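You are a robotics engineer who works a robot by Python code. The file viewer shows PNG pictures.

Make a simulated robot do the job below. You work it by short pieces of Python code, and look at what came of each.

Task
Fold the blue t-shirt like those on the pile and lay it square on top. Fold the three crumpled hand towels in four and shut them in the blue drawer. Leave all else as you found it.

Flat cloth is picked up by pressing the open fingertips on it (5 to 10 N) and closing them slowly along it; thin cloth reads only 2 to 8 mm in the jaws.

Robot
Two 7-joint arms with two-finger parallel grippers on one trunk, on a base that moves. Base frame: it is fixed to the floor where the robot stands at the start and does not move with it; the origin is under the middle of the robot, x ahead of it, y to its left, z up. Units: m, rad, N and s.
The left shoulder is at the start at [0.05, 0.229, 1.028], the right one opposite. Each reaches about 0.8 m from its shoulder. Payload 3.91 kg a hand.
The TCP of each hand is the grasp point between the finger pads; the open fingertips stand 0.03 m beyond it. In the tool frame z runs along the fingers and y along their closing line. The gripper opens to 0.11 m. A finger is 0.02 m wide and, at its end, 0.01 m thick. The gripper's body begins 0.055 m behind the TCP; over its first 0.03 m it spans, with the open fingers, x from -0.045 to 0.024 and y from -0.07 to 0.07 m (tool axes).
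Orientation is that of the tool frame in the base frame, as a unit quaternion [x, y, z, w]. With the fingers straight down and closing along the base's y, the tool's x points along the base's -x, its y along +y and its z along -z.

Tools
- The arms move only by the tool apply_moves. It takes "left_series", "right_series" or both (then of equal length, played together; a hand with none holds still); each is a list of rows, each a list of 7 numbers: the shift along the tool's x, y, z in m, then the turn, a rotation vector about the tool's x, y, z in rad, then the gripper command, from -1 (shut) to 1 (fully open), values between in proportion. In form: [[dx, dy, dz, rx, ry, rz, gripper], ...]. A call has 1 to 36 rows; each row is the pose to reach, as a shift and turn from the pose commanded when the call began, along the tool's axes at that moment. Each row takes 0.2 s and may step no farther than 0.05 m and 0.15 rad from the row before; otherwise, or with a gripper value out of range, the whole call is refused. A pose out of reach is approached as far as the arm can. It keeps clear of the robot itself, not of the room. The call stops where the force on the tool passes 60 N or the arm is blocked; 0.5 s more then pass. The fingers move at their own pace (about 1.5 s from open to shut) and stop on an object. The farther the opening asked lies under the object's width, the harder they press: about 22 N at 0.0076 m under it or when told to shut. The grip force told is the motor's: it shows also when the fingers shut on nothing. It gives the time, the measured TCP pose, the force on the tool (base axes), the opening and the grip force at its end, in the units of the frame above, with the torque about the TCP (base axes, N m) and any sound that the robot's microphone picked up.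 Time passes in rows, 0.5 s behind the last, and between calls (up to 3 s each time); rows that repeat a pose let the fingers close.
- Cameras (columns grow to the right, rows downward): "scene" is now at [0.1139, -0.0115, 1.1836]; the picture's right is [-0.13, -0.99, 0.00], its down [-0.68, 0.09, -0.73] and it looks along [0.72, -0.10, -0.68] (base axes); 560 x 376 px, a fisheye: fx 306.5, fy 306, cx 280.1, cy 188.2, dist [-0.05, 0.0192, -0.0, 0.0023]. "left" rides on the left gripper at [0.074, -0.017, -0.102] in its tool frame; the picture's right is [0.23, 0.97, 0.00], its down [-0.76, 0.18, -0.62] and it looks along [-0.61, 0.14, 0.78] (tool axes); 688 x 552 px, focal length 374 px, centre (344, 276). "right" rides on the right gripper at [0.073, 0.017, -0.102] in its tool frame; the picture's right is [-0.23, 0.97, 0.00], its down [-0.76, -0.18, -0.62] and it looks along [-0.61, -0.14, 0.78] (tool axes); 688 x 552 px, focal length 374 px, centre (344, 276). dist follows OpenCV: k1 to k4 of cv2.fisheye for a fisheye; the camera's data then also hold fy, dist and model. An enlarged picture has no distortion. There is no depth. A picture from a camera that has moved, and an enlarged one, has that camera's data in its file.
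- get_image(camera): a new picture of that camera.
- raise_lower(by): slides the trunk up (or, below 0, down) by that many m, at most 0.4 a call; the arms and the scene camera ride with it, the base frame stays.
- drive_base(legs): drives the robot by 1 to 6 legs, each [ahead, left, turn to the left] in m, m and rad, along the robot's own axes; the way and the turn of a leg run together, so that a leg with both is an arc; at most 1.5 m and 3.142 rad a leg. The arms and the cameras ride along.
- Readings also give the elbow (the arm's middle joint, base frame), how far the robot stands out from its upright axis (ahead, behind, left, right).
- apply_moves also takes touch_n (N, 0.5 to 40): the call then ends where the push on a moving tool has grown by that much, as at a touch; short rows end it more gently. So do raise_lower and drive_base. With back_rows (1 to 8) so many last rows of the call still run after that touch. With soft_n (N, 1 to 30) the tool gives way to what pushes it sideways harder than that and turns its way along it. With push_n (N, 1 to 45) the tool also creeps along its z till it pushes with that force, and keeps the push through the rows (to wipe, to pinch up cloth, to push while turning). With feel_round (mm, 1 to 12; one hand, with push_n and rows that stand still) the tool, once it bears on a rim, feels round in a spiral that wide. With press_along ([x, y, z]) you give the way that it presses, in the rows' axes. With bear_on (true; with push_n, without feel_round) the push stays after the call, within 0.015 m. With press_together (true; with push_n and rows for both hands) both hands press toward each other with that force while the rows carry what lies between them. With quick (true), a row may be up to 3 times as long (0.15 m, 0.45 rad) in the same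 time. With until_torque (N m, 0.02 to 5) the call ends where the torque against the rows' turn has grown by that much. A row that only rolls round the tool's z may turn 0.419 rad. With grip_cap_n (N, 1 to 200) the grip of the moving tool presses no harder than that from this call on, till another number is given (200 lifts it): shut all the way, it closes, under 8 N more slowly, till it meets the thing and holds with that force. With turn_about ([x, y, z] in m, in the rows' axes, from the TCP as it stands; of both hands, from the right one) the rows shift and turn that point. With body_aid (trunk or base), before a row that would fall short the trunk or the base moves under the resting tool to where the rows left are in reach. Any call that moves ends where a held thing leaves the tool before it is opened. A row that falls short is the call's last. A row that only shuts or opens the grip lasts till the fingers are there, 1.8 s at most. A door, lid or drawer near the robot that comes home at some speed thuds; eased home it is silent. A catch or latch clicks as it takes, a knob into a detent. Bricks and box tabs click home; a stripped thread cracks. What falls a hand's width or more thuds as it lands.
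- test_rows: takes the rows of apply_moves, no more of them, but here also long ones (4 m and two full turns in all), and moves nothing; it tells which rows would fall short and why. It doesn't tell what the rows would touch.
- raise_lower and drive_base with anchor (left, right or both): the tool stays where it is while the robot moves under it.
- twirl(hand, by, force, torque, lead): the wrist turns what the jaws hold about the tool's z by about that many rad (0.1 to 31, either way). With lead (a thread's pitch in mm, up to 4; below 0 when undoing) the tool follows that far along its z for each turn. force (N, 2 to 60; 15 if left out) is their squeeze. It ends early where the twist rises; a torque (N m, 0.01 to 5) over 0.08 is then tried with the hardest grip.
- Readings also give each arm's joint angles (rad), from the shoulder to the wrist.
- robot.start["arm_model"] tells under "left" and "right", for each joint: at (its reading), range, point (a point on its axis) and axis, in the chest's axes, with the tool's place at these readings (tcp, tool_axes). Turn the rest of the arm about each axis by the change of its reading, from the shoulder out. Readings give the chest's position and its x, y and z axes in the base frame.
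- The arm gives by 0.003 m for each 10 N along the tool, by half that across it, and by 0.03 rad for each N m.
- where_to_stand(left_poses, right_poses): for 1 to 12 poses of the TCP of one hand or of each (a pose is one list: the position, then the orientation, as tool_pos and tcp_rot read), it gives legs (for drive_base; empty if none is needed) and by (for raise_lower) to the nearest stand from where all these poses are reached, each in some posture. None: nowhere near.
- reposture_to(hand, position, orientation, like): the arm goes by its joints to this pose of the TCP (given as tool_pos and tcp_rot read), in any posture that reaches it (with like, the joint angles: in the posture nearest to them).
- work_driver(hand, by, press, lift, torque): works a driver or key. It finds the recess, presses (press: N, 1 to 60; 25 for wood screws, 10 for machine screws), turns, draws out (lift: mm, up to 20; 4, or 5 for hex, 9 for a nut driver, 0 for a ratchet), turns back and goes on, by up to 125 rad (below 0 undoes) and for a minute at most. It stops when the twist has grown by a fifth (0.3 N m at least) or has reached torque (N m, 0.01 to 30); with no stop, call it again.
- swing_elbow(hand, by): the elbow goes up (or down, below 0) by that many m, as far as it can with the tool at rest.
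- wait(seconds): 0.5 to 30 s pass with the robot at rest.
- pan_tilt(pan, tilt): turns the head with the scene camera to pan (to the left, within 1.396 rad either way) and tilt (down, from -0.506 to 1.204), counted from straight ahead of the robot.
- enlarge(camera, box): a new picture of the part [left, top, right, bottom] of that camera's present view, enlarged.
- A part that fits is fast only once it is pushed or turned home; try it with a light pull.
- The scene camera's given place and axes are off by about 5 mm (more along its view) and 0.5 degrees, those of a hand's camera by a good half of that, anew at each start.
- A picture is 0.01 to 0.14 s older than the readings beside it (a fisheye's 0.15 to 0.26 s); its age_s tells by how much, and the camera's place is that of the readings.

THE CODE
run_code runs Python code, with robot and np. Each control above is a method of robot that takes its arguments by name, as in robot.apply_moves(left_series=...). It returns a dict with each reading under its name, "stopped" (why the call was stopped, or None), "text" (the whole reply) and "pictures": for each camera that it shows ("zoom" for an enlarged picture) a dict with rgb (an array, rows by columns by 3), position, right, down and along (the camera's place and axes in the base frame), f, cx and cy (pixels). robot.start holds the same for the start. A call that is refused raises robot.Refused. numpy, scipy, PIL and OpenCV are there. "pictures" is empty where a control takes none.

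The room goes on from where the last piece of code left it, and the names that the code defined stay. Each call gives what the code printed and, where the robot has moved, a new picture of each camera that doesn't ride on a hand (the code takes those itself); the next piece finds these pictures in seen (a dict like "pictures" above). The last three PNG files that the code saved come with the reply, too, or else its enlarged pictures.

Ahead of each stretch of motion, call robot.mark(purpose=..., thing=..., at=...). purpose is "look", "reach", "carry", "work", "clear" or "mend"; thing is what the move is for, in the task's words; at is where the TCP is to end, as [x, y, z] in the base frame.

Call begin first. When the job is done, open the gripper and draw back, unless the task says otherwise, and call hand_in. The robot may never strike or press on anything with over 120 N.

Request:
begin()

```text
The code runs in /workdir/runs/start0.
time_s: 0.0
left_tool_pos: [0.5504, 0.1465, 0.9222]
left_tcp_rot: [0.0, 1.0, -0.003, 0.0]
left_contact_force: [0.0, 0.0, 0.0]
left_moment: [0.0, 0.0, 0.0]
left_gripper_width: 0.11
left_grip_force: 0.0
left_joint angles: [1.71, 0.466, -1.525, 1.276, -1.478, 1.707, -2.321]
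left_elbow: [0.3329, 0.35, 1.0687]
right_tool_pos: [0.5008, -0.3038, 0.9216]
right_tcp_rot: [-0.002, 1.0, 0.001, -0.003]
right_contact_force: [0.0, 0.0, 0.0]
right_moment: [0.0, 0.0, 0.0]
right_gripper_width: 0.11
right_grip_force: 0.0
right_joint angles: [1.806, 0.916, -1.646, 1.541, -1.426, 1.689, -2.519]
right_elbow: [0.2489, -0.4629, 1.0738]
trunk travel left (down, up): [-0.248, 0.255]
robot x, y, heading: [0.0001, -0.001, 0.0]
stands out: [0.6, 0.3, 0.42, 0.53]
chest position: [-0.0, 0.0002, 1.028]
chest axes: [[1.0, 0.0, 0.0], [0.0, 1.0, 0.0], [0.0, 0.0, 1.0]]
head pan, tilt: [-0.134, 0.752]
at 0 s; pictures: scene
```

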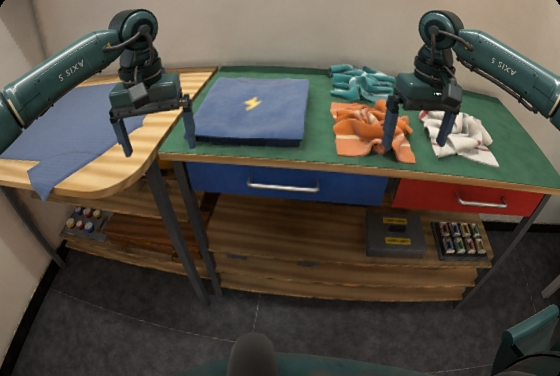

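```python
from PIL import Image
import cv2, json
print(robot.start.keys())
for k,v in robot.start.items():
    if k not in('pictures',): print(k, v)
def save(p,name,scale=1):
    im=Image.fromarray(p['rgb'])
    if scale!=1: im=im.resize((int(im.width*scale),int(im.height*scale)),Image.LANCZOS)
    im.save(name)
P={}
for c in ['scene','left','right']:
    r=robot.get_image(camera=c)
    P[c]=r['pictures'][c]
    print(c,{k:v for k,v in P[c].items() if k!='rgb'})
    save(P[c],c+'.png',2 if c=='scene' else 1)
```

```text
dict_keys(['stopped', 'text', 'time_s', 'left_tool_pos', 'left_tcp_rot', 'left_contact_force', 'left_moment', 'left_gripper_width', 'left_grip_force', 'left_joint angles', 'left_elbow', 'right_tool_pos', 'right_tcp_rot', 'right_contact_force', 'right_moment', 'right_gripper_width', 'right_grip_force', 'right_joint angles', 'right_elbow', 'trunk travel left (down, up)', 'robot x, y, heading', 'stands out', 'chest position', 'chest axes', 'head pan, tilt', 'pictures', 'arm_model'])
stopped None
text time_s: 0.0
left_tool_pos: [0.5504, 0.1465, 0.9222]
left_tcp_rot: [0.0, 1.0, -0.003, 0.0]
left_contact_force: [0.0, 0.0, 0.0]
left_moment: [0.0, 0.0, 0.0]
left_gripper_width: 0.11
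left_grip_force: 0.0
left_joint angles: [1.71, 0.466, -1.525, 1.276, -1.478, 1.707, -2.321]
left_elbow: [0.3329, 0.35, 1.0687]
right_tool_pos: [0.5008, -0.3038, 0.9216]
right_tcp_rot: [-0.002, 1.0, 0.001, -0.003]
right_contact_force: [0.0, 0.0, 0.0]
right_moment: [0.0, 0.0, 0.0]
right_gripper_width: 0.11
right_grip_force: 0.0
right_joint angles: [1.806, 0.916, -1.646, 1.541, -1.426, 1.689, -2.519]
right_elbow: [0.2489, -0.4629, 1.0738]
trunk travel left (down, up): [-0.248, 0.255]
robot x, y, heading: [0.0001, -0.001, 0.0]
stands out: [0.6, 0.3, 0.42, 0.53]
chest position: [-0.0, 0.0002, 1.028]
chest axes: [[1.0, 0.0, 0.0], [0.0, 1.0, 0.0], [0.0, 0.0, 1.0]]
head pan, tilt: [-0.134, 0.752]
time_s 0.0
left_tool_pos [0.5504, 0.1465, 0.9222]
left_tcp_rot [0.0, 1.0, -0.003, 0.0]
left_contact_force [0.0, 0.0, 0.0]
left_moment [0.0, 0.0, 0.0]
left_gripper_width 0.11
left_grip_force 0.0
left_joint angles [1.71, 0.466, -1.525, 1.276, -1.478, 1.707, -2.321]
left_elbow [0.3329, 0.35, 1.0687]
right_tool_pos [0.5008, -0.3038, 0.9216]
right_tcp_rot [-0.002, 1.0, 0.001, -0.003]
right_contact_force [0.0, 0.0, 0.0]
right_moment [0.0, 0.0, 0.0]
right_gripper_width 0.11
right_grip_force 0.0
right_joint angles [1.806, 0.916, -1.646, 1.541, -1.426, 1.689, -2.519]
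right_elbow [0.2489, -0.4629, 1.0738]
trunk travel left (down, up) [-0.248, 0.255]
robot x, y, heading [0.0001, -0.001, 0.0]
stands out [0.6, 0.3, 0.42, 0.53]
chest position [-0.0, 0.0002, 1.028]
chest axes [[1.0, 0.0, 0.0], [0.0, 1.0, 0.0], [0.0, 0.0, 1.0]]
head pan, tilt [-0.134, 0.752]
arm_model {'left': {'at': [1.71095, 0.46618, -1.52559, 1.27566, -1.47899, 1.70658, -2.32199], 'range': [[-1.15192, 2.96706], [-0.40143, 2.56563], [-2.56563, 2.56563], [0.03491, 2.51327], [-2.86234, 2.86234], [-2.00713, 2.00713], [-3.00197, 3.00197]], 'point': [[0.05, 0.1646, 0.0], [0.05, 0.229, 0.0], [0.1323, 0.2708, 0.0116], [0.333, 0.3505, 0.0408], [0.4123, 0.2949, 0.0559], [0.5503, 0.1474, 0.0843], [0.5504, 0.1471, 0.0293]], 'axis': [[0.0, -1.0, 0.0], [-0.1396, 0.0, 0.9902], [-0.8845, -0.4495, -0.1247], [0.1596, -0.0403, -0.9864], [-0.6767, 0.723, -0.1391], [0.7304, 0.683, -0.0027], [-0.0006, 0.0045, 1.0]], 'slides': [False, False, False, False, False, False, False], 'tcp': [0.5505, 0.1465, -0.1057], 'tool_axes': [[-1.0, -0.0008, -0.0006], [-0.0008, 1.0, -0.0045], [0.0006, -0.0045, -1.0]]}, 'right': {'at': [1.80607, 0.9156, -1.64654, 1.54025, -1.42646, 1.69035, -2.51799], 'range': [[-1.15192, 2.96706], [-0.40143, 2.56563], [-2.56563, 2.56563], [0.03491, 2.51327], [-2.86234, 2.86234], [-2.00713, 2.00713], [-3.00197, 3.00197]], 'point': [[0.05, -0.1646, 0.0], [0.05, -0.229, 0.0], [0.1051, -0.3027, 0.0132], [0.2494, -0.4627, 0.0462], [0.338, -0.4229, 0.0601], [0.502, -0.304, 0.0835], [0.5017, -0.3039, 0.0285]], 'axis': [[0.0, -1.0, 0.0], [0.2331, 0.0, -0.9724], [0.5925, -0.793, 0.142], [-0.1741, 0.0461, 0.9836], [0.8043, 0.583, 0.115], [-0.5873, 0.8093, 0.0043], [-0.006, 0.001, -1.0]], 'slides': [False, False, False, False, False, False, False], 'tcp': [0.5009, -0.3038, -0.1065], 'tool_axes':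 [[-1.0, -0.0042, 0.006], [-0.0042, 1.0, 0.0011], [-0.006, 0.001, -1.0]]}}
scene {'position': array([ 0.1139, -0.0115,  1.1836]), 'right': array([-0.1346, -0.9909,  0.    ]), 'down': array([-0.6776,  0.0921, -0.7297]), 'along': array([ 0.723 , -0.0982, -0.6838]), 'f': 306.5, 'cx': 280.1, 'cy': 188.2, 'fy': 306.0, 'dist': array([-0.05  ,  0.0192, -0.    ,  0.0023]), 'model': 'fisheye', 'age_s': 0.23}
left {'position': array([0.4769, 0.1294, 1.0251]), 'right': array([-0.2286,  0.9736, -0.0049]), 'down': array([0.7616, 0.1819, 0.6219]), 'along': array([ 0.6064,  0.1383, -0.783 ]), 'f': 374.5, 'cx': 344.0, 'cy': 276.0, 'age_s': 0.096}
right {'position': array([ 0.4284, -0.2862,  1.0241]), 'right': array([ 0.2226,  0.9749, -0.0012]), 'down': array([ 0.7669, -0.1743,  0.6177]), 'along': array([ 0.6019, -0.1384, -0.7864]), 'f': 374.5, 'cx': 344.0, 'cy': 276.0, 'age_s': 0.082}
at 0 s; pictures: scene.png, left.png, right.png
```

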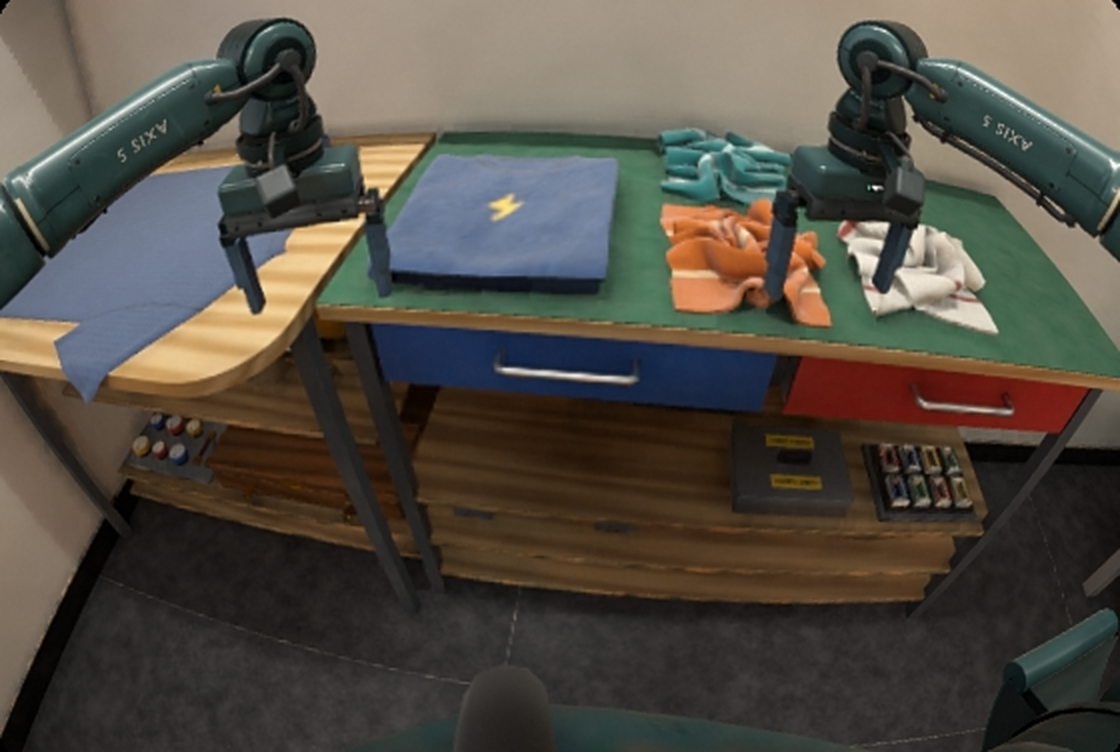

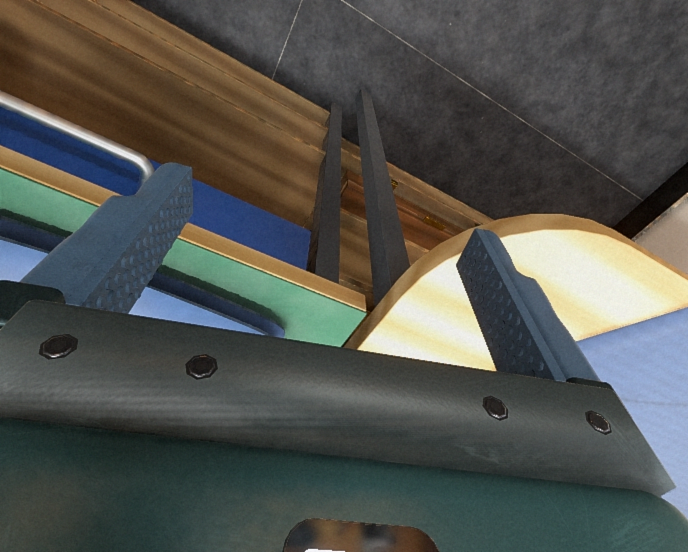

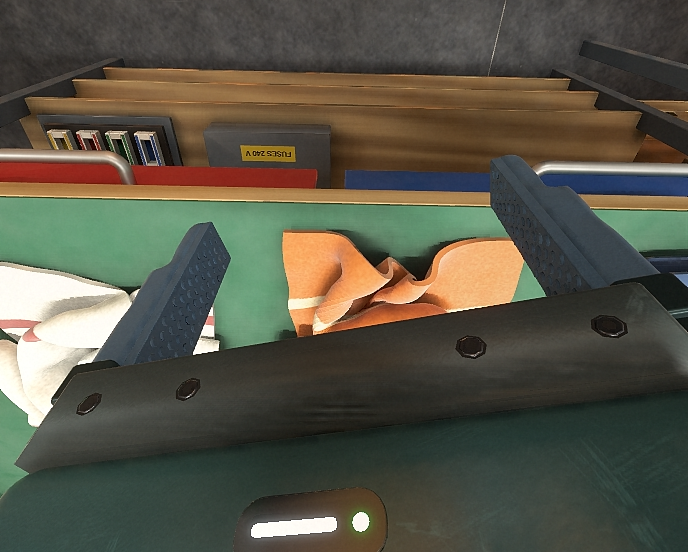

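```python
import os
print(os.getcwd())
def zoom(box,name,cam='scene'):
    r=robot.enlarge(camera=cam,box=list(box))
    p=r['pictures']['zoom']; save(p,name); P[name]=p
    print(name,p['rgb'].shape,{k:v for k,v in p.items() if k!='rgb'})
    return p
z1=zoom([180,55,330,165],'z1.png')
z2=zoom([315,50,515,185],'z2.png')
z3=zoom([0,50,220,220],'z3.png')
```

```text
/workdir/runs/start0
z1.png (560, 560, 3) {'position': array([ 0.1139, -0.0115,  1.1836]), 'right': array([-0.1346, -0.9909,  0.    ]), 'down': array([-0.6776,  0.0921, -0.7297]), 'along': array([ 0.723 , -0.0982, -0.6838]), 'f': 1024.0, 'cx': 377.7, 'cy': 570.5, 'age_s': 0.23}
z2.png (560, 560, 3) {'position': array([ 0.1139, -0.0115,  1.1836]), 'right': array([-0.1346, -0.9909,  0.    ]), 'down': array([-0.6776,  0.0921, -0.7297]), 'along': array([ 0.723 , -0.0982, -0.6838]), 'f': 557.8, 'cx': -64.0, 'cy': 466.6, 'age_s': 0.23}
z3.png (560, 560, 3) {'position': array([ 0.1139, -0.0115,  1.1836]), 'right': array([-0.1346, -0.9909,  0.    ]), 'down': array([-0.6776,  0.0921, -0.7297]), 'along': array([ 0.723 , -0.0982, -0.6838]), 'f': 411.8, 'cx': 642.0, 'cy': 406.2, 'age_s': 0.23}
at 0 s; pictures: z1.png, z2.png, z3.png
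```

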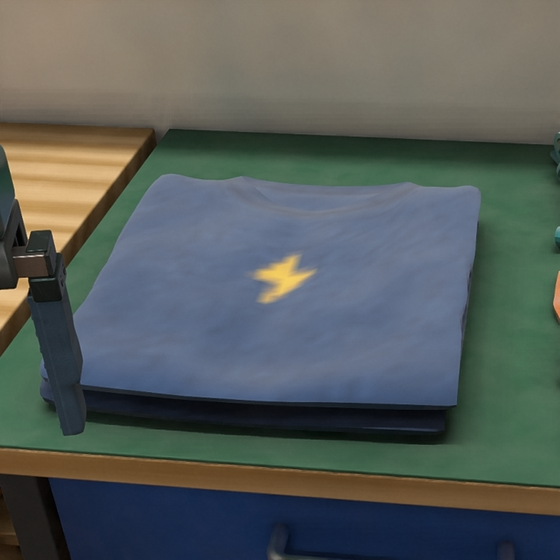

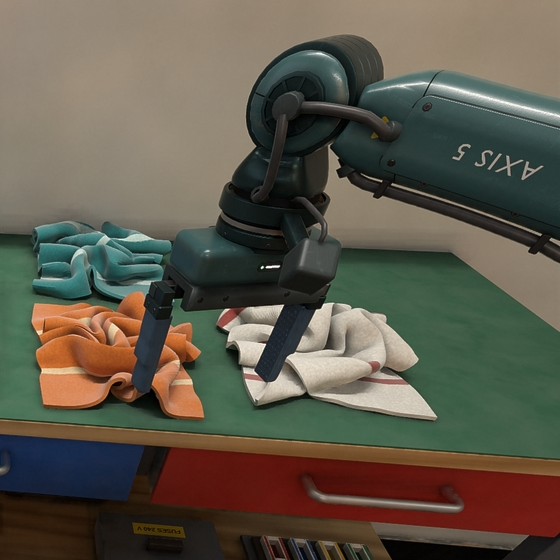

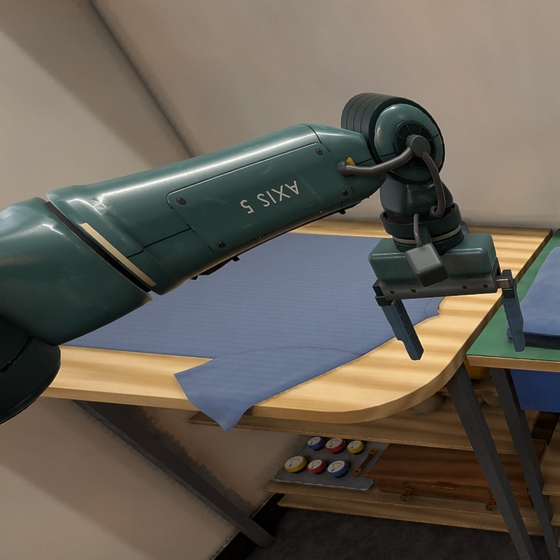

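```python
z4=zoom([255,100,320,155],'z4.png')
z5=zoom([185,100,250,155],'z5.png')
z6=zoom([215,60,315,110],'z6.png')
```

```text
z4.png (560, 560, 3) {'position': array([ 0.1139, -0.0115,  1.1836]), 'right': array([-0.1346, -0.9909,  0.    ]), 'down': array([-0.6776,  0.0921, -0.7297]), 'along': array([ 0.723 , -0.0982, -0.6838]), 'f': 2089.0, 'cx': 227.1, 'cy': 706.8, 'age_s': 0.23}
z5.png (560, 560, 3) {'position': array([ 0.1139, -0.0115,  1.1836]), 'right': array([-0.1346, -0.9909,  0.    ]), 'down': array([-0.6776,  0.0921, -0.7297]), 'along': array([ 0.723 , -0.0982, -0.6838]), 'f': 2089.0, 'cx': 731.5, 'cy': 717.5, 'age_s': 0.23}
z6.png (560, 560, 3) {'position': array([ 0.1139, -0.0115,  1.1836]), 'right': array([-0.1346, -0.9909,  0.    ]), 'down': array([-0.6776,  0.0921, -0.7297]), 'along': array([ 0.723 , -0.0982, -0.6838]), 'f': 1576.6, 'cx': 366.1, 'cy': 847.9, 'age_s': 0.23}
at 0 s; pictures: z4.png, z5.png, z6.png
```

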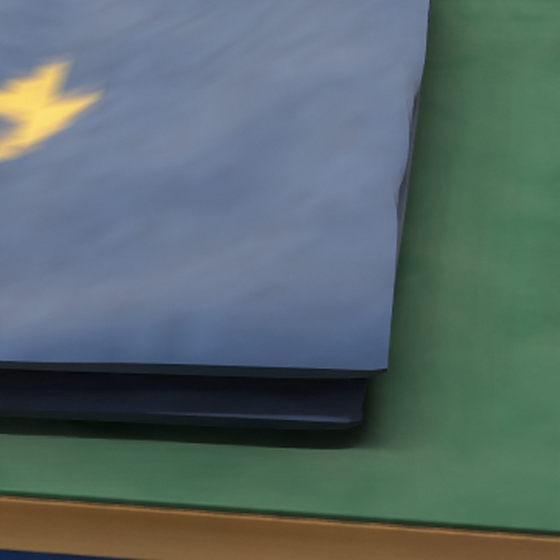

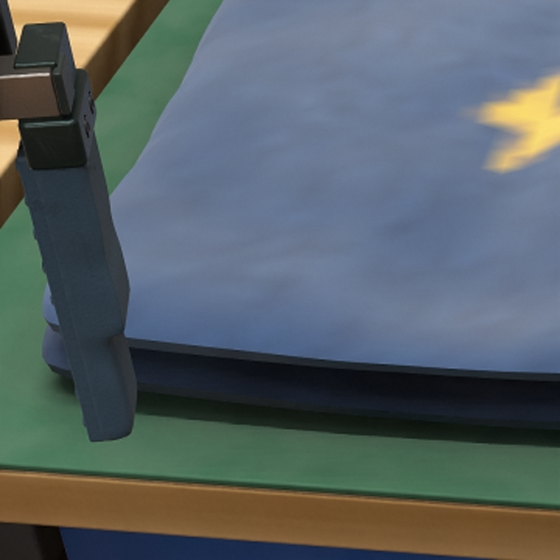

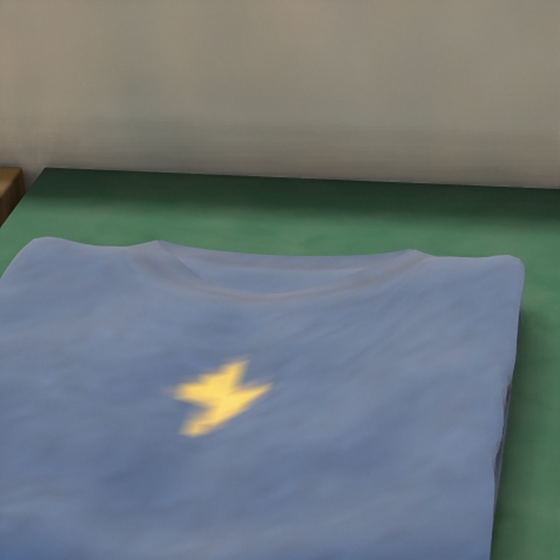

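```python
from scipy.spatial.transform import Rotation as Rot
def ray(p,u,v):
    if p.get('model')=='fisheye':
        K=np.array([[p['f'],0,p['cx']],[0,p['fy'],p['cy']],[0,0,1]])
        x,y=cv2.fisheye.undistortPoints(np.array([[[u,v]]],float),K,np.array(p['dist'],float))[0,0]
    else:
        x,y=(u-p['cx'])/p['f'],(v-p['cy'])/p['f']
    d=x*np.array(p['right'])+y*np.array(p['down'])+np.array(p['along'])
    return np.array(p['position']),d/np.linalg.norm(d)
def hit(p,u,v,z):
    o,d=ray(p,u,v); return o+d*(z-o[2])/d[2]
def proj(p,X):
    X=np.atleast_2d(np.array(X,float))-np.array(p['position'])
    c=np.stack([X@p['right'],X@p['down'],X@p['along']],-1)
    if p.get('model')=='fisheye':
        r=np.hypot(c[:,0],c[:,1])+1e-12; th=np.arctan2(r,c[:,2]); k=p['dist']
        td=th*(1+k[0]*th**2+k[1]*th**4+k[2]*th**6+k[3]*th**8)
        return np.stack([p['f']*td*c[:,0]/r+p['cx'],p['fy']*td*c[:,1]/r+p['cy']],-1)
    zz=np.where(c[:,2]>1e-3,c[:,2],1e-6)
    return np.stack([p['f']*c[:,0]/zz+p['cx'],p['f']*c[:,1]/zz+p['cy']],-1)
def tri(*obs):
    A=np.zeros((3,3));b=np.zeros(3);R=[]
    for p,u,v in obs:
        o,d=ray(p,u,v);M=np.eye(3)-np.outer(d,d);A+=M;b+=M@o;R.append((o,M))
    X=np.linalg.solve(A,b)
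    return X.round(4),[round(float(np.linalg.norm(M@(X-o))),4) for o,M in R]
print(tri((z2,204,417),(P['right'],283,232)))
print(tri((z3,466,355),(P['left'],366,309)))
print('red drawer corner',tri((z2,152,501),(P['right'],316,171)))
print('blue drawer corner',tri((z2,129,499),(P['right'],345,172)))
def ortho(p,z,x0,x1,y0,y1,res=0.001,grid=0.05,name=None):
    # top view: up = +x, left = +y
    xs=np.arange(x1,x0,-res);ys=np.arange(y1,y0,-res)
    XX,YY=np.meshgrid(xs,ys,indexing='ij')
    uv=proj(p,np.stack([XX.ravel(),YY.ravel(),np.full(XX.size,z)],-1)).reshape(*XX.shape,2).astype(np.float32)
    im=cv2.remap(np.ascontiguousarray(p['rgb']),uv[...,0],uv[...,1],cv2.INTER_CUBIC)
    if grid: im=drawgrid(im,x0,x1,y0,y1,res,grid)
    if name: Image.fromarray(im).save(name)
    return im
def drawgrid(im,x0,x1,y0,y1,res,grid):
    ov=im.copy()
    for x in np.arange(np.ceil(x0/grid-1e-6)*grid,x1,grid):
        r=int(round((x1-x)/res)); cv2.line(ov,(0,r),(im.shape[1],r),(255,255,0),1)
    for y in np.arange(np.ceil(y0/grid-1e-6)*grid,y1,grid):
        c=int(round((y1-y)/res)); cv2.line(ov,(c,0),(c,im.shape[0]),(255,255,0),1)
    im=cv2.addWeighted(ov,0.3,im,0.7,0)
    for x in np.arange(np.ceil(x0/grid-1e-6)*grid,x1,grid):
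        r=int(round((x1-x)/res)); cv2.putText(im,'%.2f'%x,(2,r-2),cv2.FONT_HERSHEY_SIMPLEX,0.38,(255,255,255),1,cv2.LINE_AA)
    for y in np.arange(np.ceil(y0/grid-1e-6)*grid,y1,grid):
        c=int(round((y1-y)/res)); cv2.putText(im,'%.2f'%y,(c-14,12),cv2.FONT_HERSHEY_SIMPLEX,0.38,(255,255,255),1,cv2.LINE_AA)
    return im
```

```text
(array([ 0.5405, -0.3542,  0.8181]), [0.0025, 0.0025])
(array([0.6933, 0.1988, 0.7862]), [0.0, 0.0])
red drawer corner (array([ 0.565 , -0.3492,  0.664 ]), [0.0031, 0.0031])
blue drawer corner (array([ 0.5719, -0.321 ,  0.6649]), [0.0032, 0.0032])
at 0 s; pictures: none, as the robot has not moved
```

```python
a=ortho(P['scene'],0.80,0.3,1.2,-0.9,1.0,res=0.0015,grid=0.1,name='o1.png')
Image.fromarray(P['right']['rgb'][140:350,230:560]).resize((1320,840),Image.LANCZOS).save('r1.png')
z7=zoom([325,120,425,185],'z7.png')
```

```text
z7.png (560, 560, 3) {'position': array([ 0.1139, -0.0115,  1.1836]), 'right': array([-0.1346, -0.9909,  0.    ]), 'down': array([-0.6776,  0.0921, -0.7297]), 'along': array([ 0.723 , -0.0982, -0.6838]), 'f': 1469.4, 'cx': -217.5, 'cy': 470.8, 'age_s': 0.23}
at 0 s; pictures: o1.png, r1.png, z7.png
```

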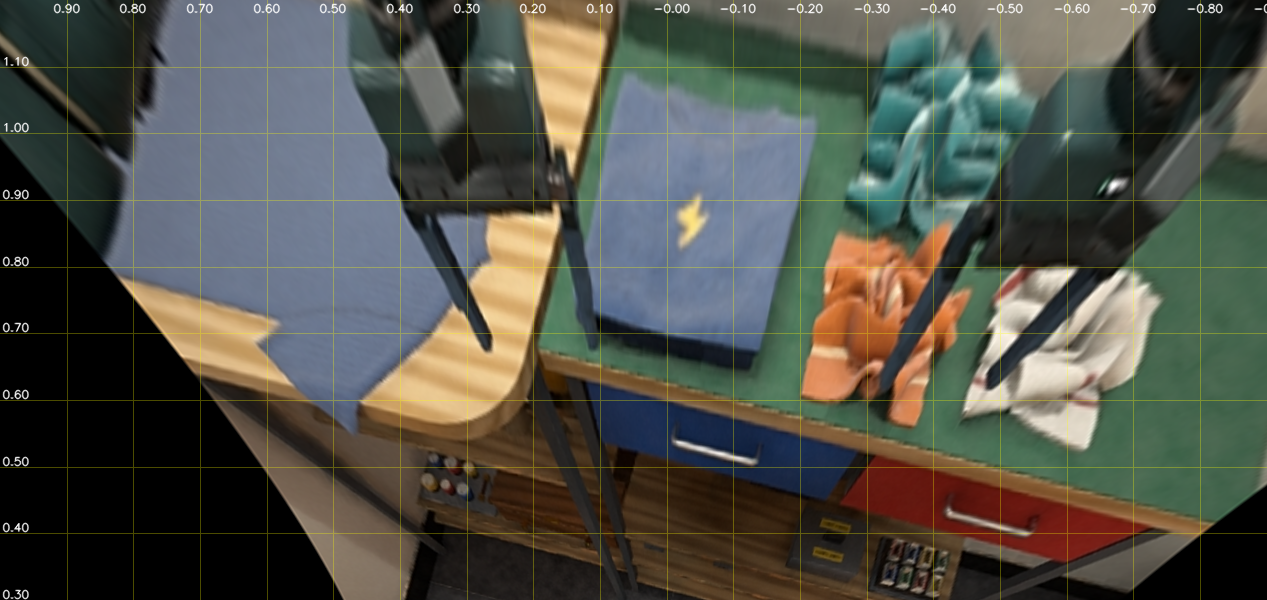

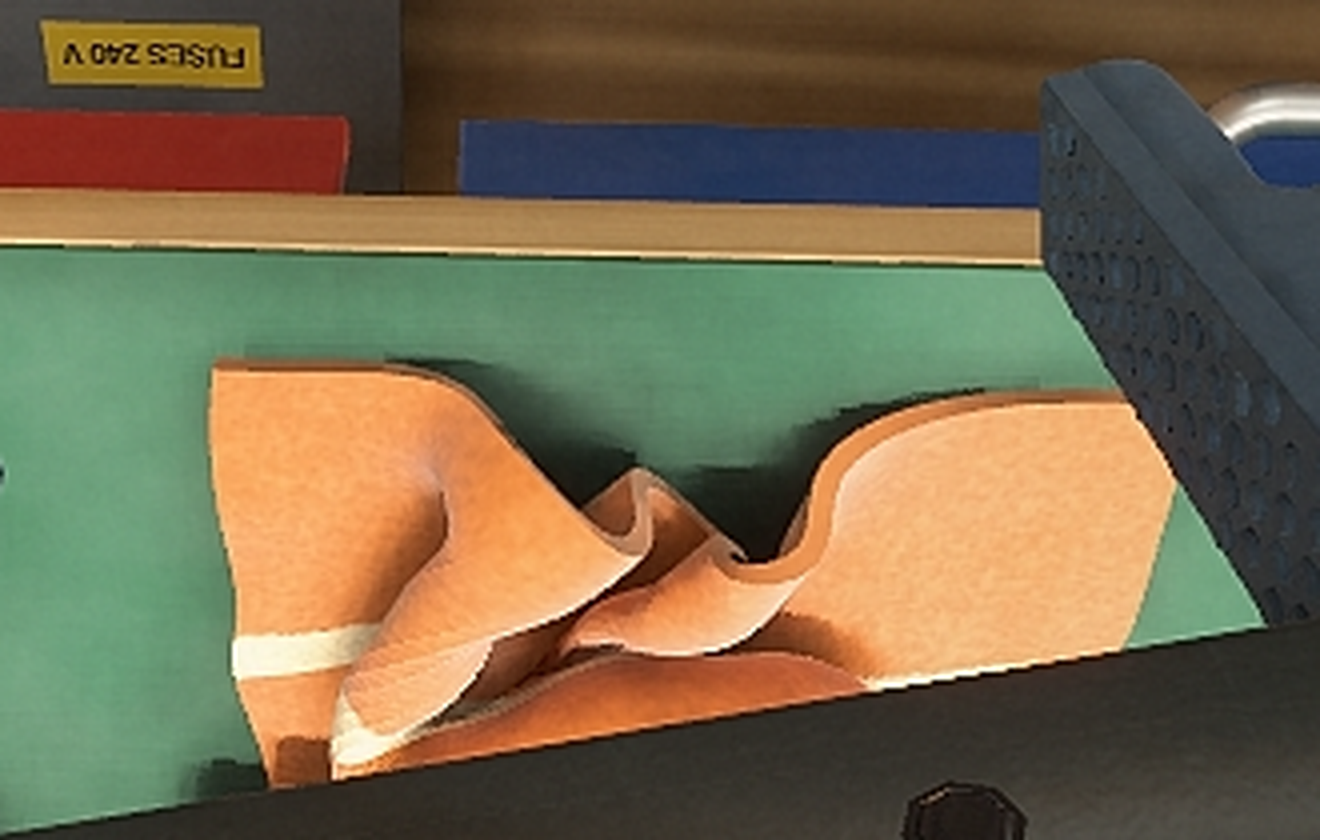

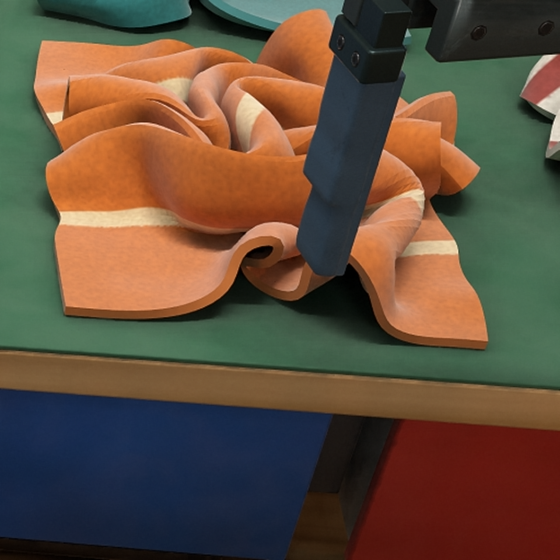

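```python
S=P['scene']
for n,(u,v) in dict(wall1=(66,243),wall2=(45,285),wall3=(15,350),legW=(205,304),legG=(217,296),legWL=(62,268),legGR=(458,308),backwall=(520,231)).items():
    print(n,hit(S,u,v,0).round(3))
print(tri((z7,487,342),(P['right'],230+216/4,140+368/4)))
print(tri((z7,457,241),(P['right'],230+233/4,140+678/4)))
print(tri((z7,458,253),(P['right'],230+233/4,140+637/4)))
robot.mark(purpose='look',thing='blue t-shirt',at=[0.5504,0.1465,0.9222])
r=robot.pan_tilt(pan=0.75,tilt=0.70)
print(r['text'])
```

```text
wall1 [1.075 1.096 0.   ]
wall2 [0.788 1.156 0.   ]
wall3 [0.391 1.259 0.   ]
legW [0.692 0.233 0.   ]
legG [0.728 0.179 0.   ]
legWL [0.901 1.064 0.   ]
legGR [ 0.453 -0.885  0.   ]
backwall [ 0.772 -1.622  0.   ]
(array([ 0.5412, -0.3541,  0.8168]), [0.0027, 0.0027])
(array([ 0.6002, -0.3688,  0.8245]), [0.0022, 0.0022])
(array([ 0.5919, -0.3658,  0.8237]), [0.0016, 0.0016])
time_s: 1.6
left_tool_pos: [0.5504, 0.1465, 0.9222]
left_tcp_rot: [0.0, 1.0, -0.003, 0.0]
left_contact_force: [0.0, 0.0, -0.1]
left_moment: [0.0, 0.0, 0.0]
left_gripper_width: 0.11
left_grip_force: 0.1
left_joint angles: [1.71, 0.466, -1.525, 1.276, -1.478, 1.707, -2.321]
left_elbow: [0.3329, 0.35, 1.0687]
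right_tool_pos: [0.5008, -0.3038, 0.9216]
right_tcp_rot: [-0.002, 1.0, 0.001, -0.003]
right_contact_force: [0.0, 0.1, 0.0]
right_moment: [-0.01, 0.0, 0.0]
right_gripper_width: 0.11
right_grip_force: 0.0
right_joint angles: [1.806, 0.916, -1.646, 1.539, -1.426, 1.689, -2.519]
right_elbow: [0.2489, -0.4629, 1.0738]
trunk travel left (down, up): [-0.248, 0.255]
robot x, y, heading: [0.0001, -0.001, 0.0]
stands out: [0.6, 0.3, 0.42, 0.53]
chest position: [-0.0, 0.0002, 1.028]
chest axes: [[1.0, 0.0, 0.0], [0.0, 1.0, 0.0], [0.0, 0.0, 1.0]]
head pan, tilt: [0.752, 0.7]
at 2 s; pictures: scene
```

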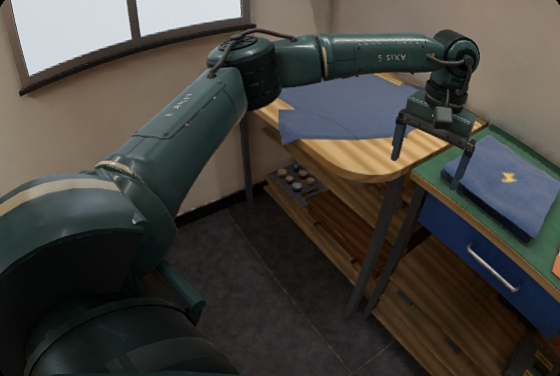

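```python
S2=seen['scene']
print({k:v for k,v in S2.items() if k!='rgb'})
z8=zoom([235,55,435,195],'z8.png')
save(S2,'s2.png',2)
for n,(u,v) in dict(wall1=(175,226),wall2=(240,203),wall3=(265,190),legWL=(249,203),legW=(352,315),legG=(366,316),shelf=(263,207),shelf2=(356,285)).items():
    print(n,hit(S2,u,v,0).round(3))
a=ortho(S2,0.80,0.4,1.5,-0.3,1.3,res=0.0015,grid=0.1,name='o1.png')
```

```text
{'position': array([0.0933, 0.0598, 1.1881]), 'right': array([ 0.683 , -0.7304,  0.    ]), 'down': array([-0.4707, -0.4402, -0.7646]), 'along': array([ 0.5585,  0.5223, -0.6445]), 'f': 306.5, 'cx': 280.1, 'cy': 188.2, 'fy': 306.0, 'dist': array([-0.05  ,  0.0192, -0.    ,  0.0023]), 'model': 'fisheye', 'age_s': 0.222}
z8.png (560, 560, 3) {'position': array([0.0933, 0.0598, 1.1881]), 'right': array([ 0.683 , -0.7304,  0.    ]), 'down': array([-0.4707, -0.4402, -0.7646]), 'along': array([ 0.5585,  0.5223, -0.6445]), 'f': 724.5, 'cx': 116.0, 'cy': 462.0, 'age_s': 0.222}
wall1 [0.493 1.224 0.   ]
wall2 [0.87 1.1  0.  ]
wall3 [1.049 1.077 0.   ]
legWL [0.905 1.063 0.   ]
legW [0.716 0.221 0.   ]
legG [0.751 0.168 0.   ]
shelf [0.937 0.981 0.   ]
shelf2 [0.857 0.298 0.   ]
at 2 s; pictures: z8.png, s2.png, o1.png
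```

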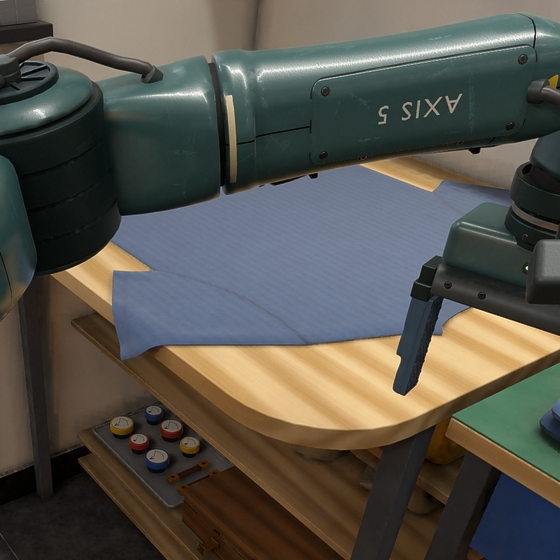

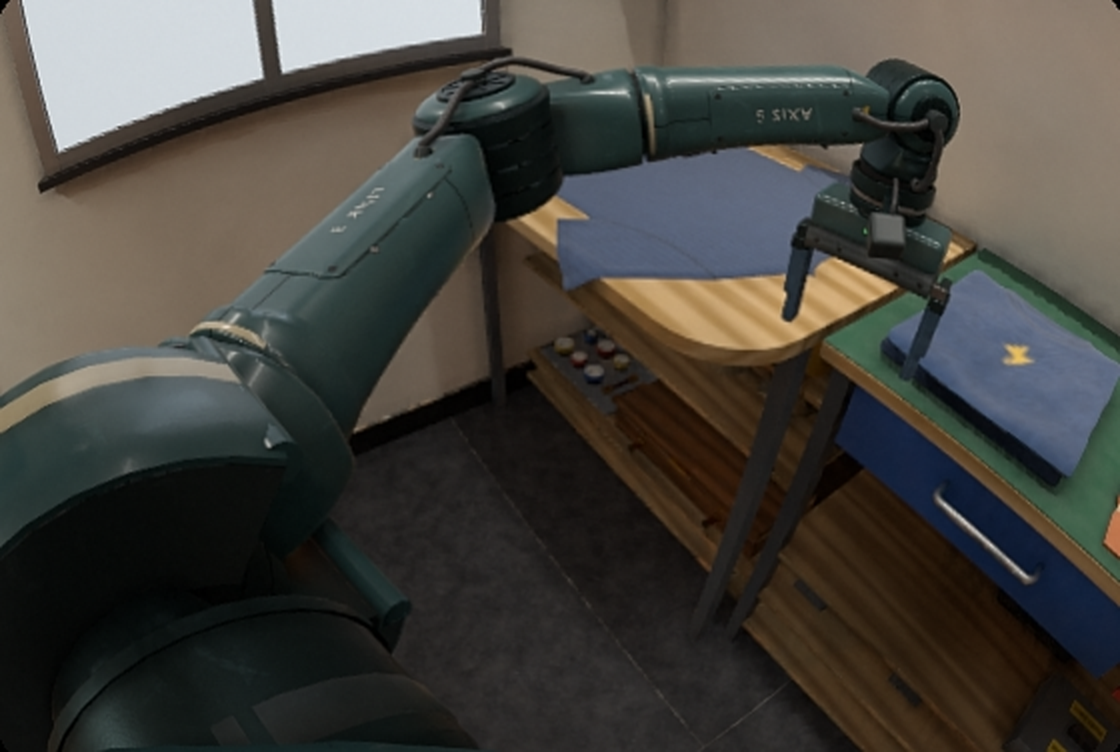

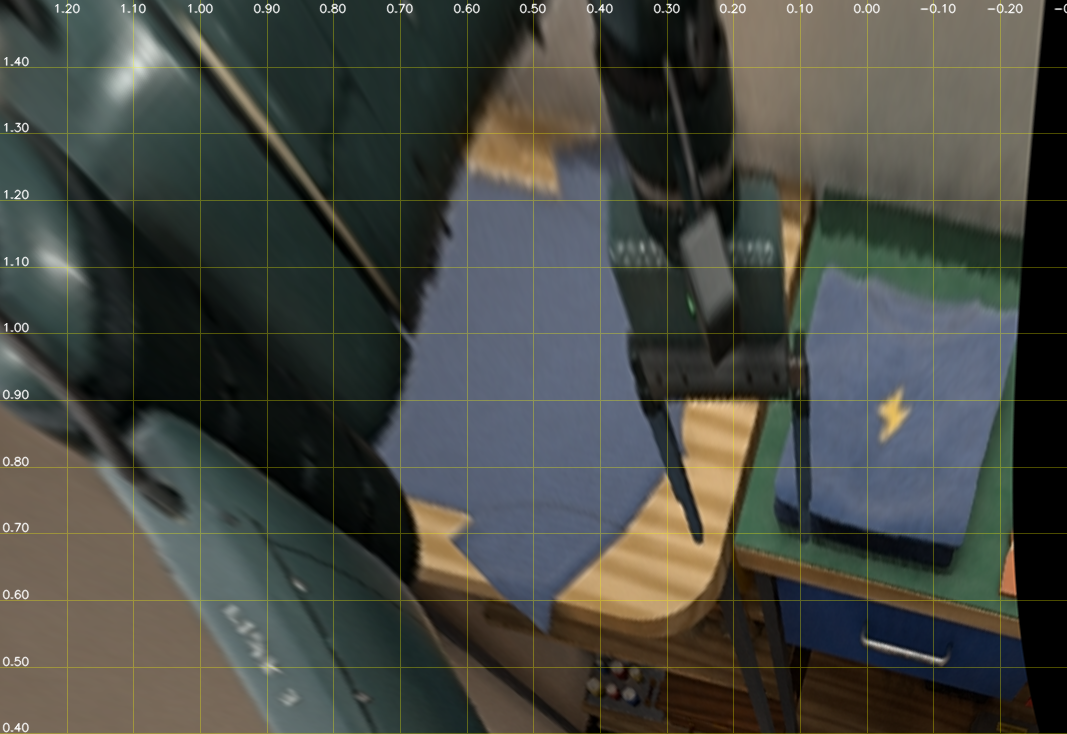

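```python
robot.mark(purpose='look',thing='blue t-shirt and pile',at=[0.5504,0.1465,1.17])
r=robot.raise_lower(by=0.25)
print(r['text'])
S3=robot.get_image(camera='scene')['pictures']['scene']
save(S3,'s3.png',2)
L3=robot.get_image(camera='left')['pictures']['left']; R3=robot.get_image(camera='right')['pictures']['right']
save(L3,'l3.png'); save(R3,'r3.png')
```

```text
time_s: 5.2
left_tool_pos: [0.5507, 0.1467, 1.1714]
left_tcp_rot: [-0.001, 1.0, -0.002, 0.0]
left_contact_force: [-0.1, 0.2, -0.1]
left_moment: [-0.03, -0.01, 0.0]
left_gripper_width: 0.11
left_grip_force: 0.1
left_joint angles: [1.716, 0.466, -1.531, 1.274, -1.475, 1.707, -2.323]
left_elbow: [0.333, 0.3499, 1.3181]
right_tool_pos: [0.5009, -0.3038, 1.1707]
right_tcp_rot: [-0.002, 1.0, 0.001, -0.004]
right_contact_force: [-0.1, 0.2, -0.3]
right_moment: [-0.03, -0.01, 0.0]
right_gripper_width: 0.11
right_grip_force: 0.2
right_joint angles: [1.815, 0.915, -1.656, 1.539, -1.421, 1.689, -2.519]
right_elbow: [0.249, -0.4631, 1.324]
trunk travel left (down, up): [-0.498, 0.005]
robot x, y, heading: [0.0001, -0.001, 0.0]
stands out: [0.6, 0.3, 0.41, 0.53]
chest position: [0.0002, 0.0, 1.2761]
chest axes: [[1.0, 0.0, -0.0001], [0.0, 1.0, 0.0], [0.0001, 0.0, 1.0]]
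head pan, tilt: [0.752, 0.7]
at 5 s; pictures: scene, s3.png, l3.png, r3.png
```

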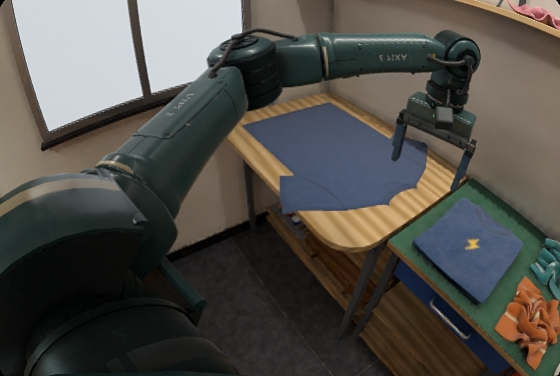

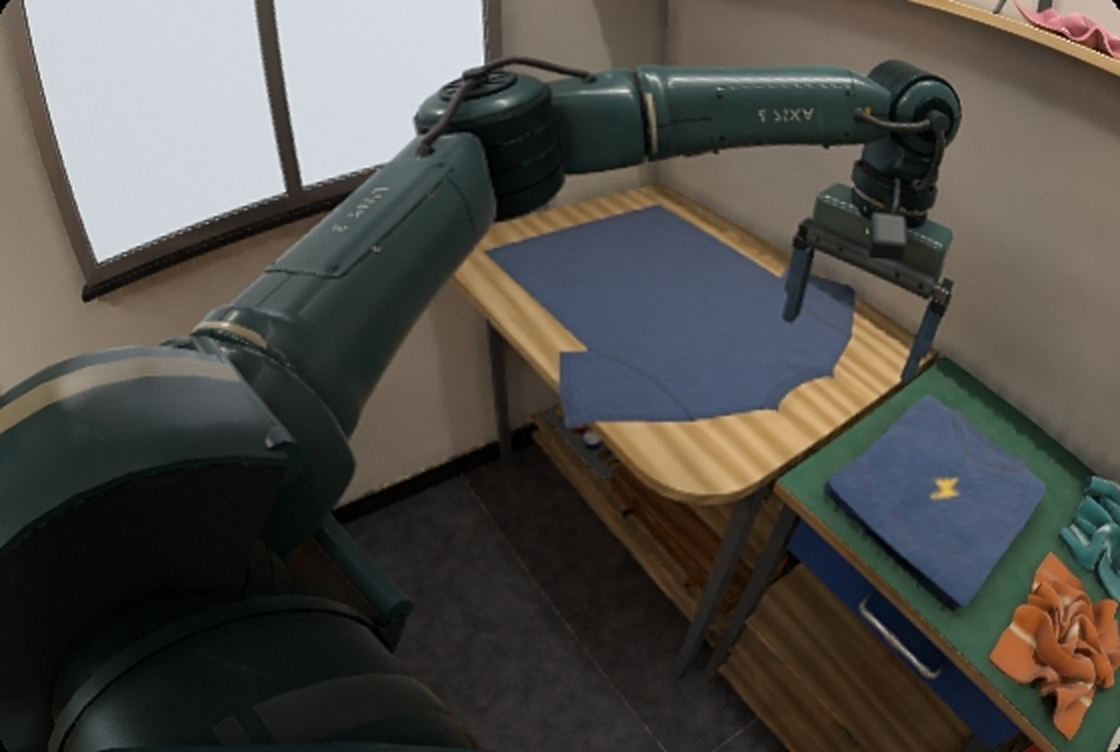

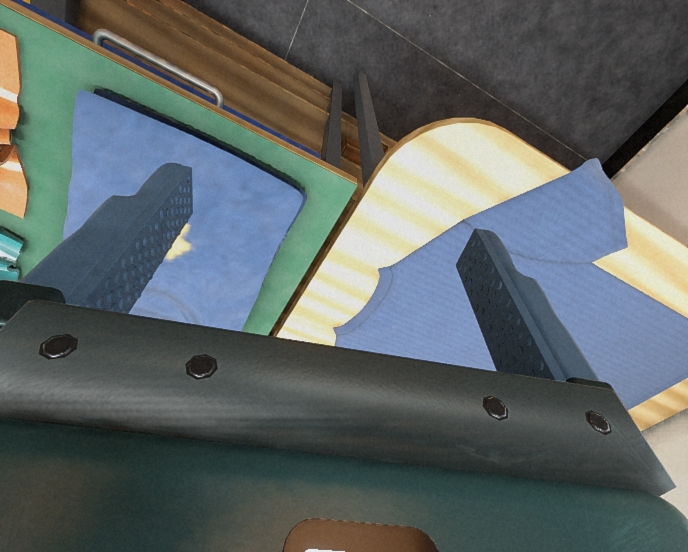

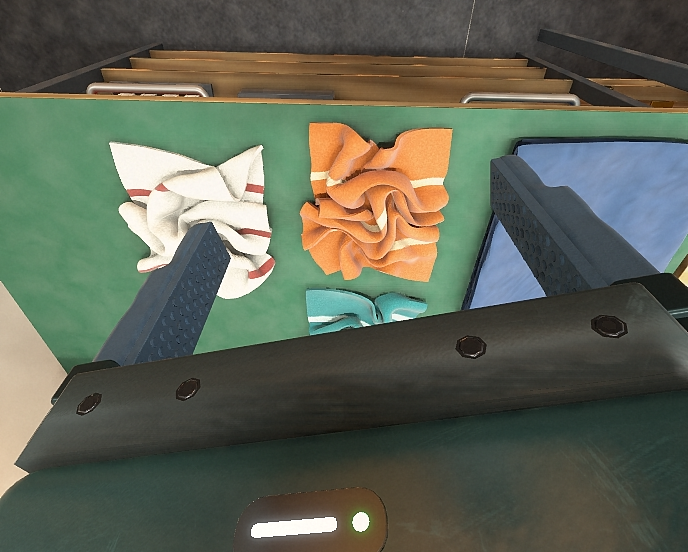

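```python
z9=zoom([220,80,450,250],'z9.png')
z10=zoom([395,180,535,320],'z10.png')
print('armpit',tri((z3,214,359),(z8,152,271),(S3,587/2,351/2),(L3,593,263)))
print('sleeve corner',tri((z3,174,375),(z8,114,271),(S3,560/2,352/2),(L3,627,245)))
print('green corner',tri((z3,466,355),(z8,452,418),(S3,776/2,484/2),(L3,356,183),(P['left'],366,309)))
print('orange corner',tri((z7,487,342),(P['right'],284,232),(R3,309,123),(S3,1074/2,738/2)))
print('orange corner2',tri((z7,65,308),(R3,452,129),(S3,990/2,657/2)))
print('pile corner',tri((z4,387,368),(L3,79,91),(S3,975/2,594/2)))
```

```text
z9.png (560, 560, 3) {'position': array([0.0934, 0.0598, 1.4361]), 'right': array([ 6.831e-01, -7.303e-01, -1.000e-04]), 'down': array([-0.4708, -0.4403, -0.7646]), 'along': array([ 0.5583,  0.5223, -0.6446]), 'f': 638.9, 'cx': 133.4, 'cy': 341.2, 'age_s': 0.215}
z10.png (560, 560, 3) {'position': array([0.0934, 0.0598, 1.4361]), 'right': array([ 6.831e-01, -7.303e-01, -1.000e-04]), 'down': array([-0.4708, -0.4403, -0.7646]), 'along': array([ 0.5583,  0.5223, -0.6446]), 'f': 635.0, 'cx': -251.9, 'cy': 81.3, 'age_s': 0.215}
armpit (array([0.7331, 0.5959, 0.7906]), [0.0024, 0.0024, 0.0006, 0.0003])
sleeve corner (array([0.6882, 0.6189, 0.7986]), [0.0035, 0.0024, 0.0029, 0.0015])
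green corner (array([0.6863, 0.1959, 0.7935]), [0.0021, 0.0028, 0.0005, 0.0025, 0.0007])
orange corner (array([ 0.5443, -0.3558,  0.8203]), [0.0064, 0.0048, 0.001, 0.0092])
orange corner2 (array([ 0.5915, -0.1941,  0.8169]), [0.005, 0.0018, 0.0058])
pile corner (array([ 0.6418, -0.1318,  0.833 ]), [0.0101, 0.0056, 0.015])
at 5 s; pictures: z9.png, z10.png
```

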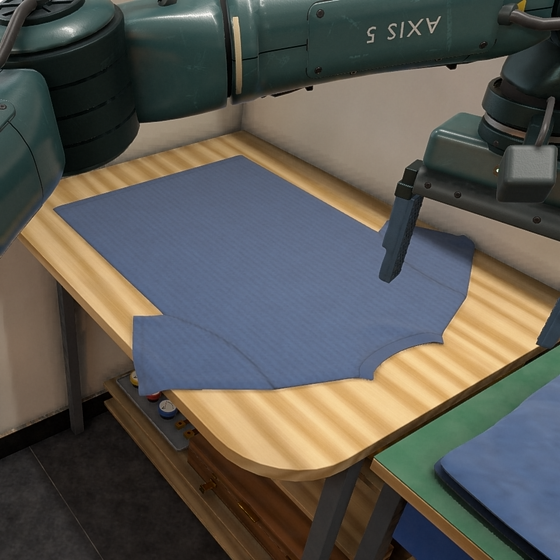

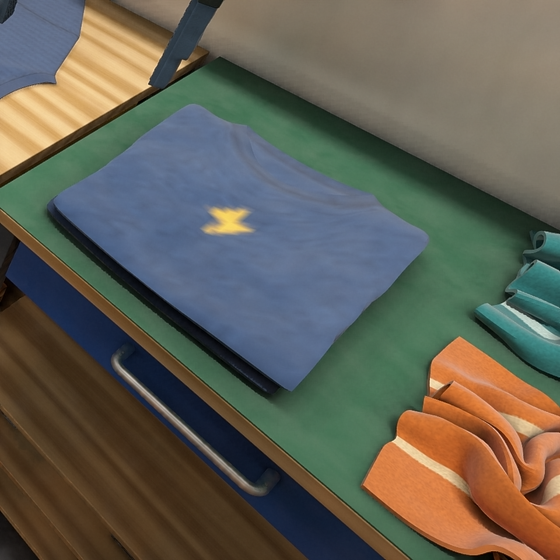

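```python
def crop(p,box,s,name,marks=None):
    l,t,r_,b=box
    im=np.array(Image.fromarray(p['rgb'][t:b,l:r_]).resize(((r_-l)*s,(b-t)*s),Image.LANCZOS))
    if marks is not None:
        for u,v in marks: cv2.circle(im,(int((u-l+0.5)*s),int((v-t+0.5)*s)),3,(255,0,0),-1)
    Image.fromarray(im).save(name)
from scipy.optimize import least_squares
def corr(p,e):
    # e: rotvec(3) and shift(3) in the camera's axes
    M=np.stack([p['right'],p['down'],p['along']],1)
    M2=M@Rot.from_rotvec(e[:3]).as_matrix()
    q=dict(p); q['right'],q['down'],q['along']=M2.T; q['position']=np.array(p['position'])+M@e[3:6]
    return q
L0,R0=P['left'],P['right']
OBS={
'armpit':[('s',z3,214,359),('s',z8,152,271),('s',z9,166,315),('l',L3,593,263)],
'sleevec':[('s',z3,174,375),('s',z8,114,271),('s',z9,133,317),('l',L3,627,245)],
'greenc':[('s',z3,466,355),('s',z8,452,418),('s',z9,374,457),('l',L3,356,183),('l',L0,366,309)],
'or1':[('s',z7,487,342),('r',R0,284,232),('r',R3,309,123)],
'or2':[('s',z7,65,308),('r',R3,452,129),('s',z10,362,484),('l',L3,16,36)],
'or3':[('s',z7,41,42),('r',R3,429,281),('s',z10,460,337),('l',L3,24,217)],
'pile':[('s',z4,387,368),('l',L3,79,91),('s',z10,291,390)],
'collar1':[('s',z8,443,336),('s',z9,374,380),('l',L3,379,268)],
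'collar2':[('s',z9,443,343),('l',L3,334,329)],
'wh1':[('s',z2,436,419),('r',R3,109,142)],
'wh2':[('s',z2,256,406),('r',R3,262,145)],
'teal':[('s',z10,474,313),('r',R3,426,311)],
}
def bundle(OBS,known=[]):
    names=list(OBS)
    X0=np.array([tri(*[(p,u,v) for c,p,u,v in OBS[n]])[0] for n in names])
    sig={'s':[.009]*3+[.005,.005,.008],'l':[.005]*3+[.004]*3,'r':[.005]*3+[.004]*3}
    def res(x):
        E={'s':x[0:6],'l':x[6:12],'r':x[12:18]}; X=x[18:].reshape(-1,3); out=[]
        for c in E: out+=list(E[c]/sig[c])
        for n,Xi in zip(names,X):
            for c,p,u,v in OBS[n]:
                out+=list((proj(corr(p,E[c]),Xi)[0]-[u,v])/p['f']/0.003)
        for c,p,u,v,Xi in known:
            out+=list((proj(corr(p,E[c]),Xi)[0]-[u,v])/p['f']/0.005)
        return np.array(out)
    s=least_squares(res,np.r_[np.zeros(18),X0.ravel()],loss='soft_l1')
    print('rms',np.sqrt(np.mean(s.fun**2)),'max',np.abs(s.fun).max())
    return {'s':s.x[:6],'l':s.x[6:12],'r':s.x[12:18]},dict(zip(names,s.x[18:].reshape(-1,3)))
E,XX=bundle(OBS)
for c in E: print(c,E[c].round(4))
for n in XX: print(n,XX[n].round(4))
zA=zoom([100,100,210,170],'zA.png')
```

```text
rms 0.6289091688583534 max 3.8125649635869108
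s [ 0.0023 -0.0068  0.0011 -0.0038  0.0015 -0.0018]
l [ 0.002   0.0049  0.0037  0.0065 -0.0008 -0.0005]
r [-0.0018 -0.0014  0.0048 -0.0014  0.0026  0.0008]
armpit [0.7268 0.6011 0.7951]
sleevec [0.6826 0.6263 0.8009]
greenc [0.6814 0.2032 0.7957]
or1 [ 0.5528 -0.3589  0.8048]
or2 [ 0.5994 -0.1912  0.8049]
or3 [ 0.8311 -0.2417  0.809 ]
pile [ 0.6325 -0.1223  0.8289]
collar1 [0.8133 0.2726 0.7969]
collar2 [0.9724 0.2347 0.7906]
wh1 [ 0.5179 -0.6095  0.8032]
wh2 [ 0.5636 -0.4244  0.8065]
teal [ 0.892  -0.2527  0.807 ]
zA.png (560, 560, 3) {'position': array([0.0934, 0.0598, 1.4361]), 'right': array([ 6.831e-01, -7.303e-01, -1.000e-04]), 'down': array([-0.4708, -0.4403, -0.7646]), 'along': array([ 0.5583,  0.5223, -0.6446]), 'f': 1184.8, 'cx': 836.6, 'cy': 521.2, 'age_s': 0.215}
at 5 s; pictures: zA.png
```

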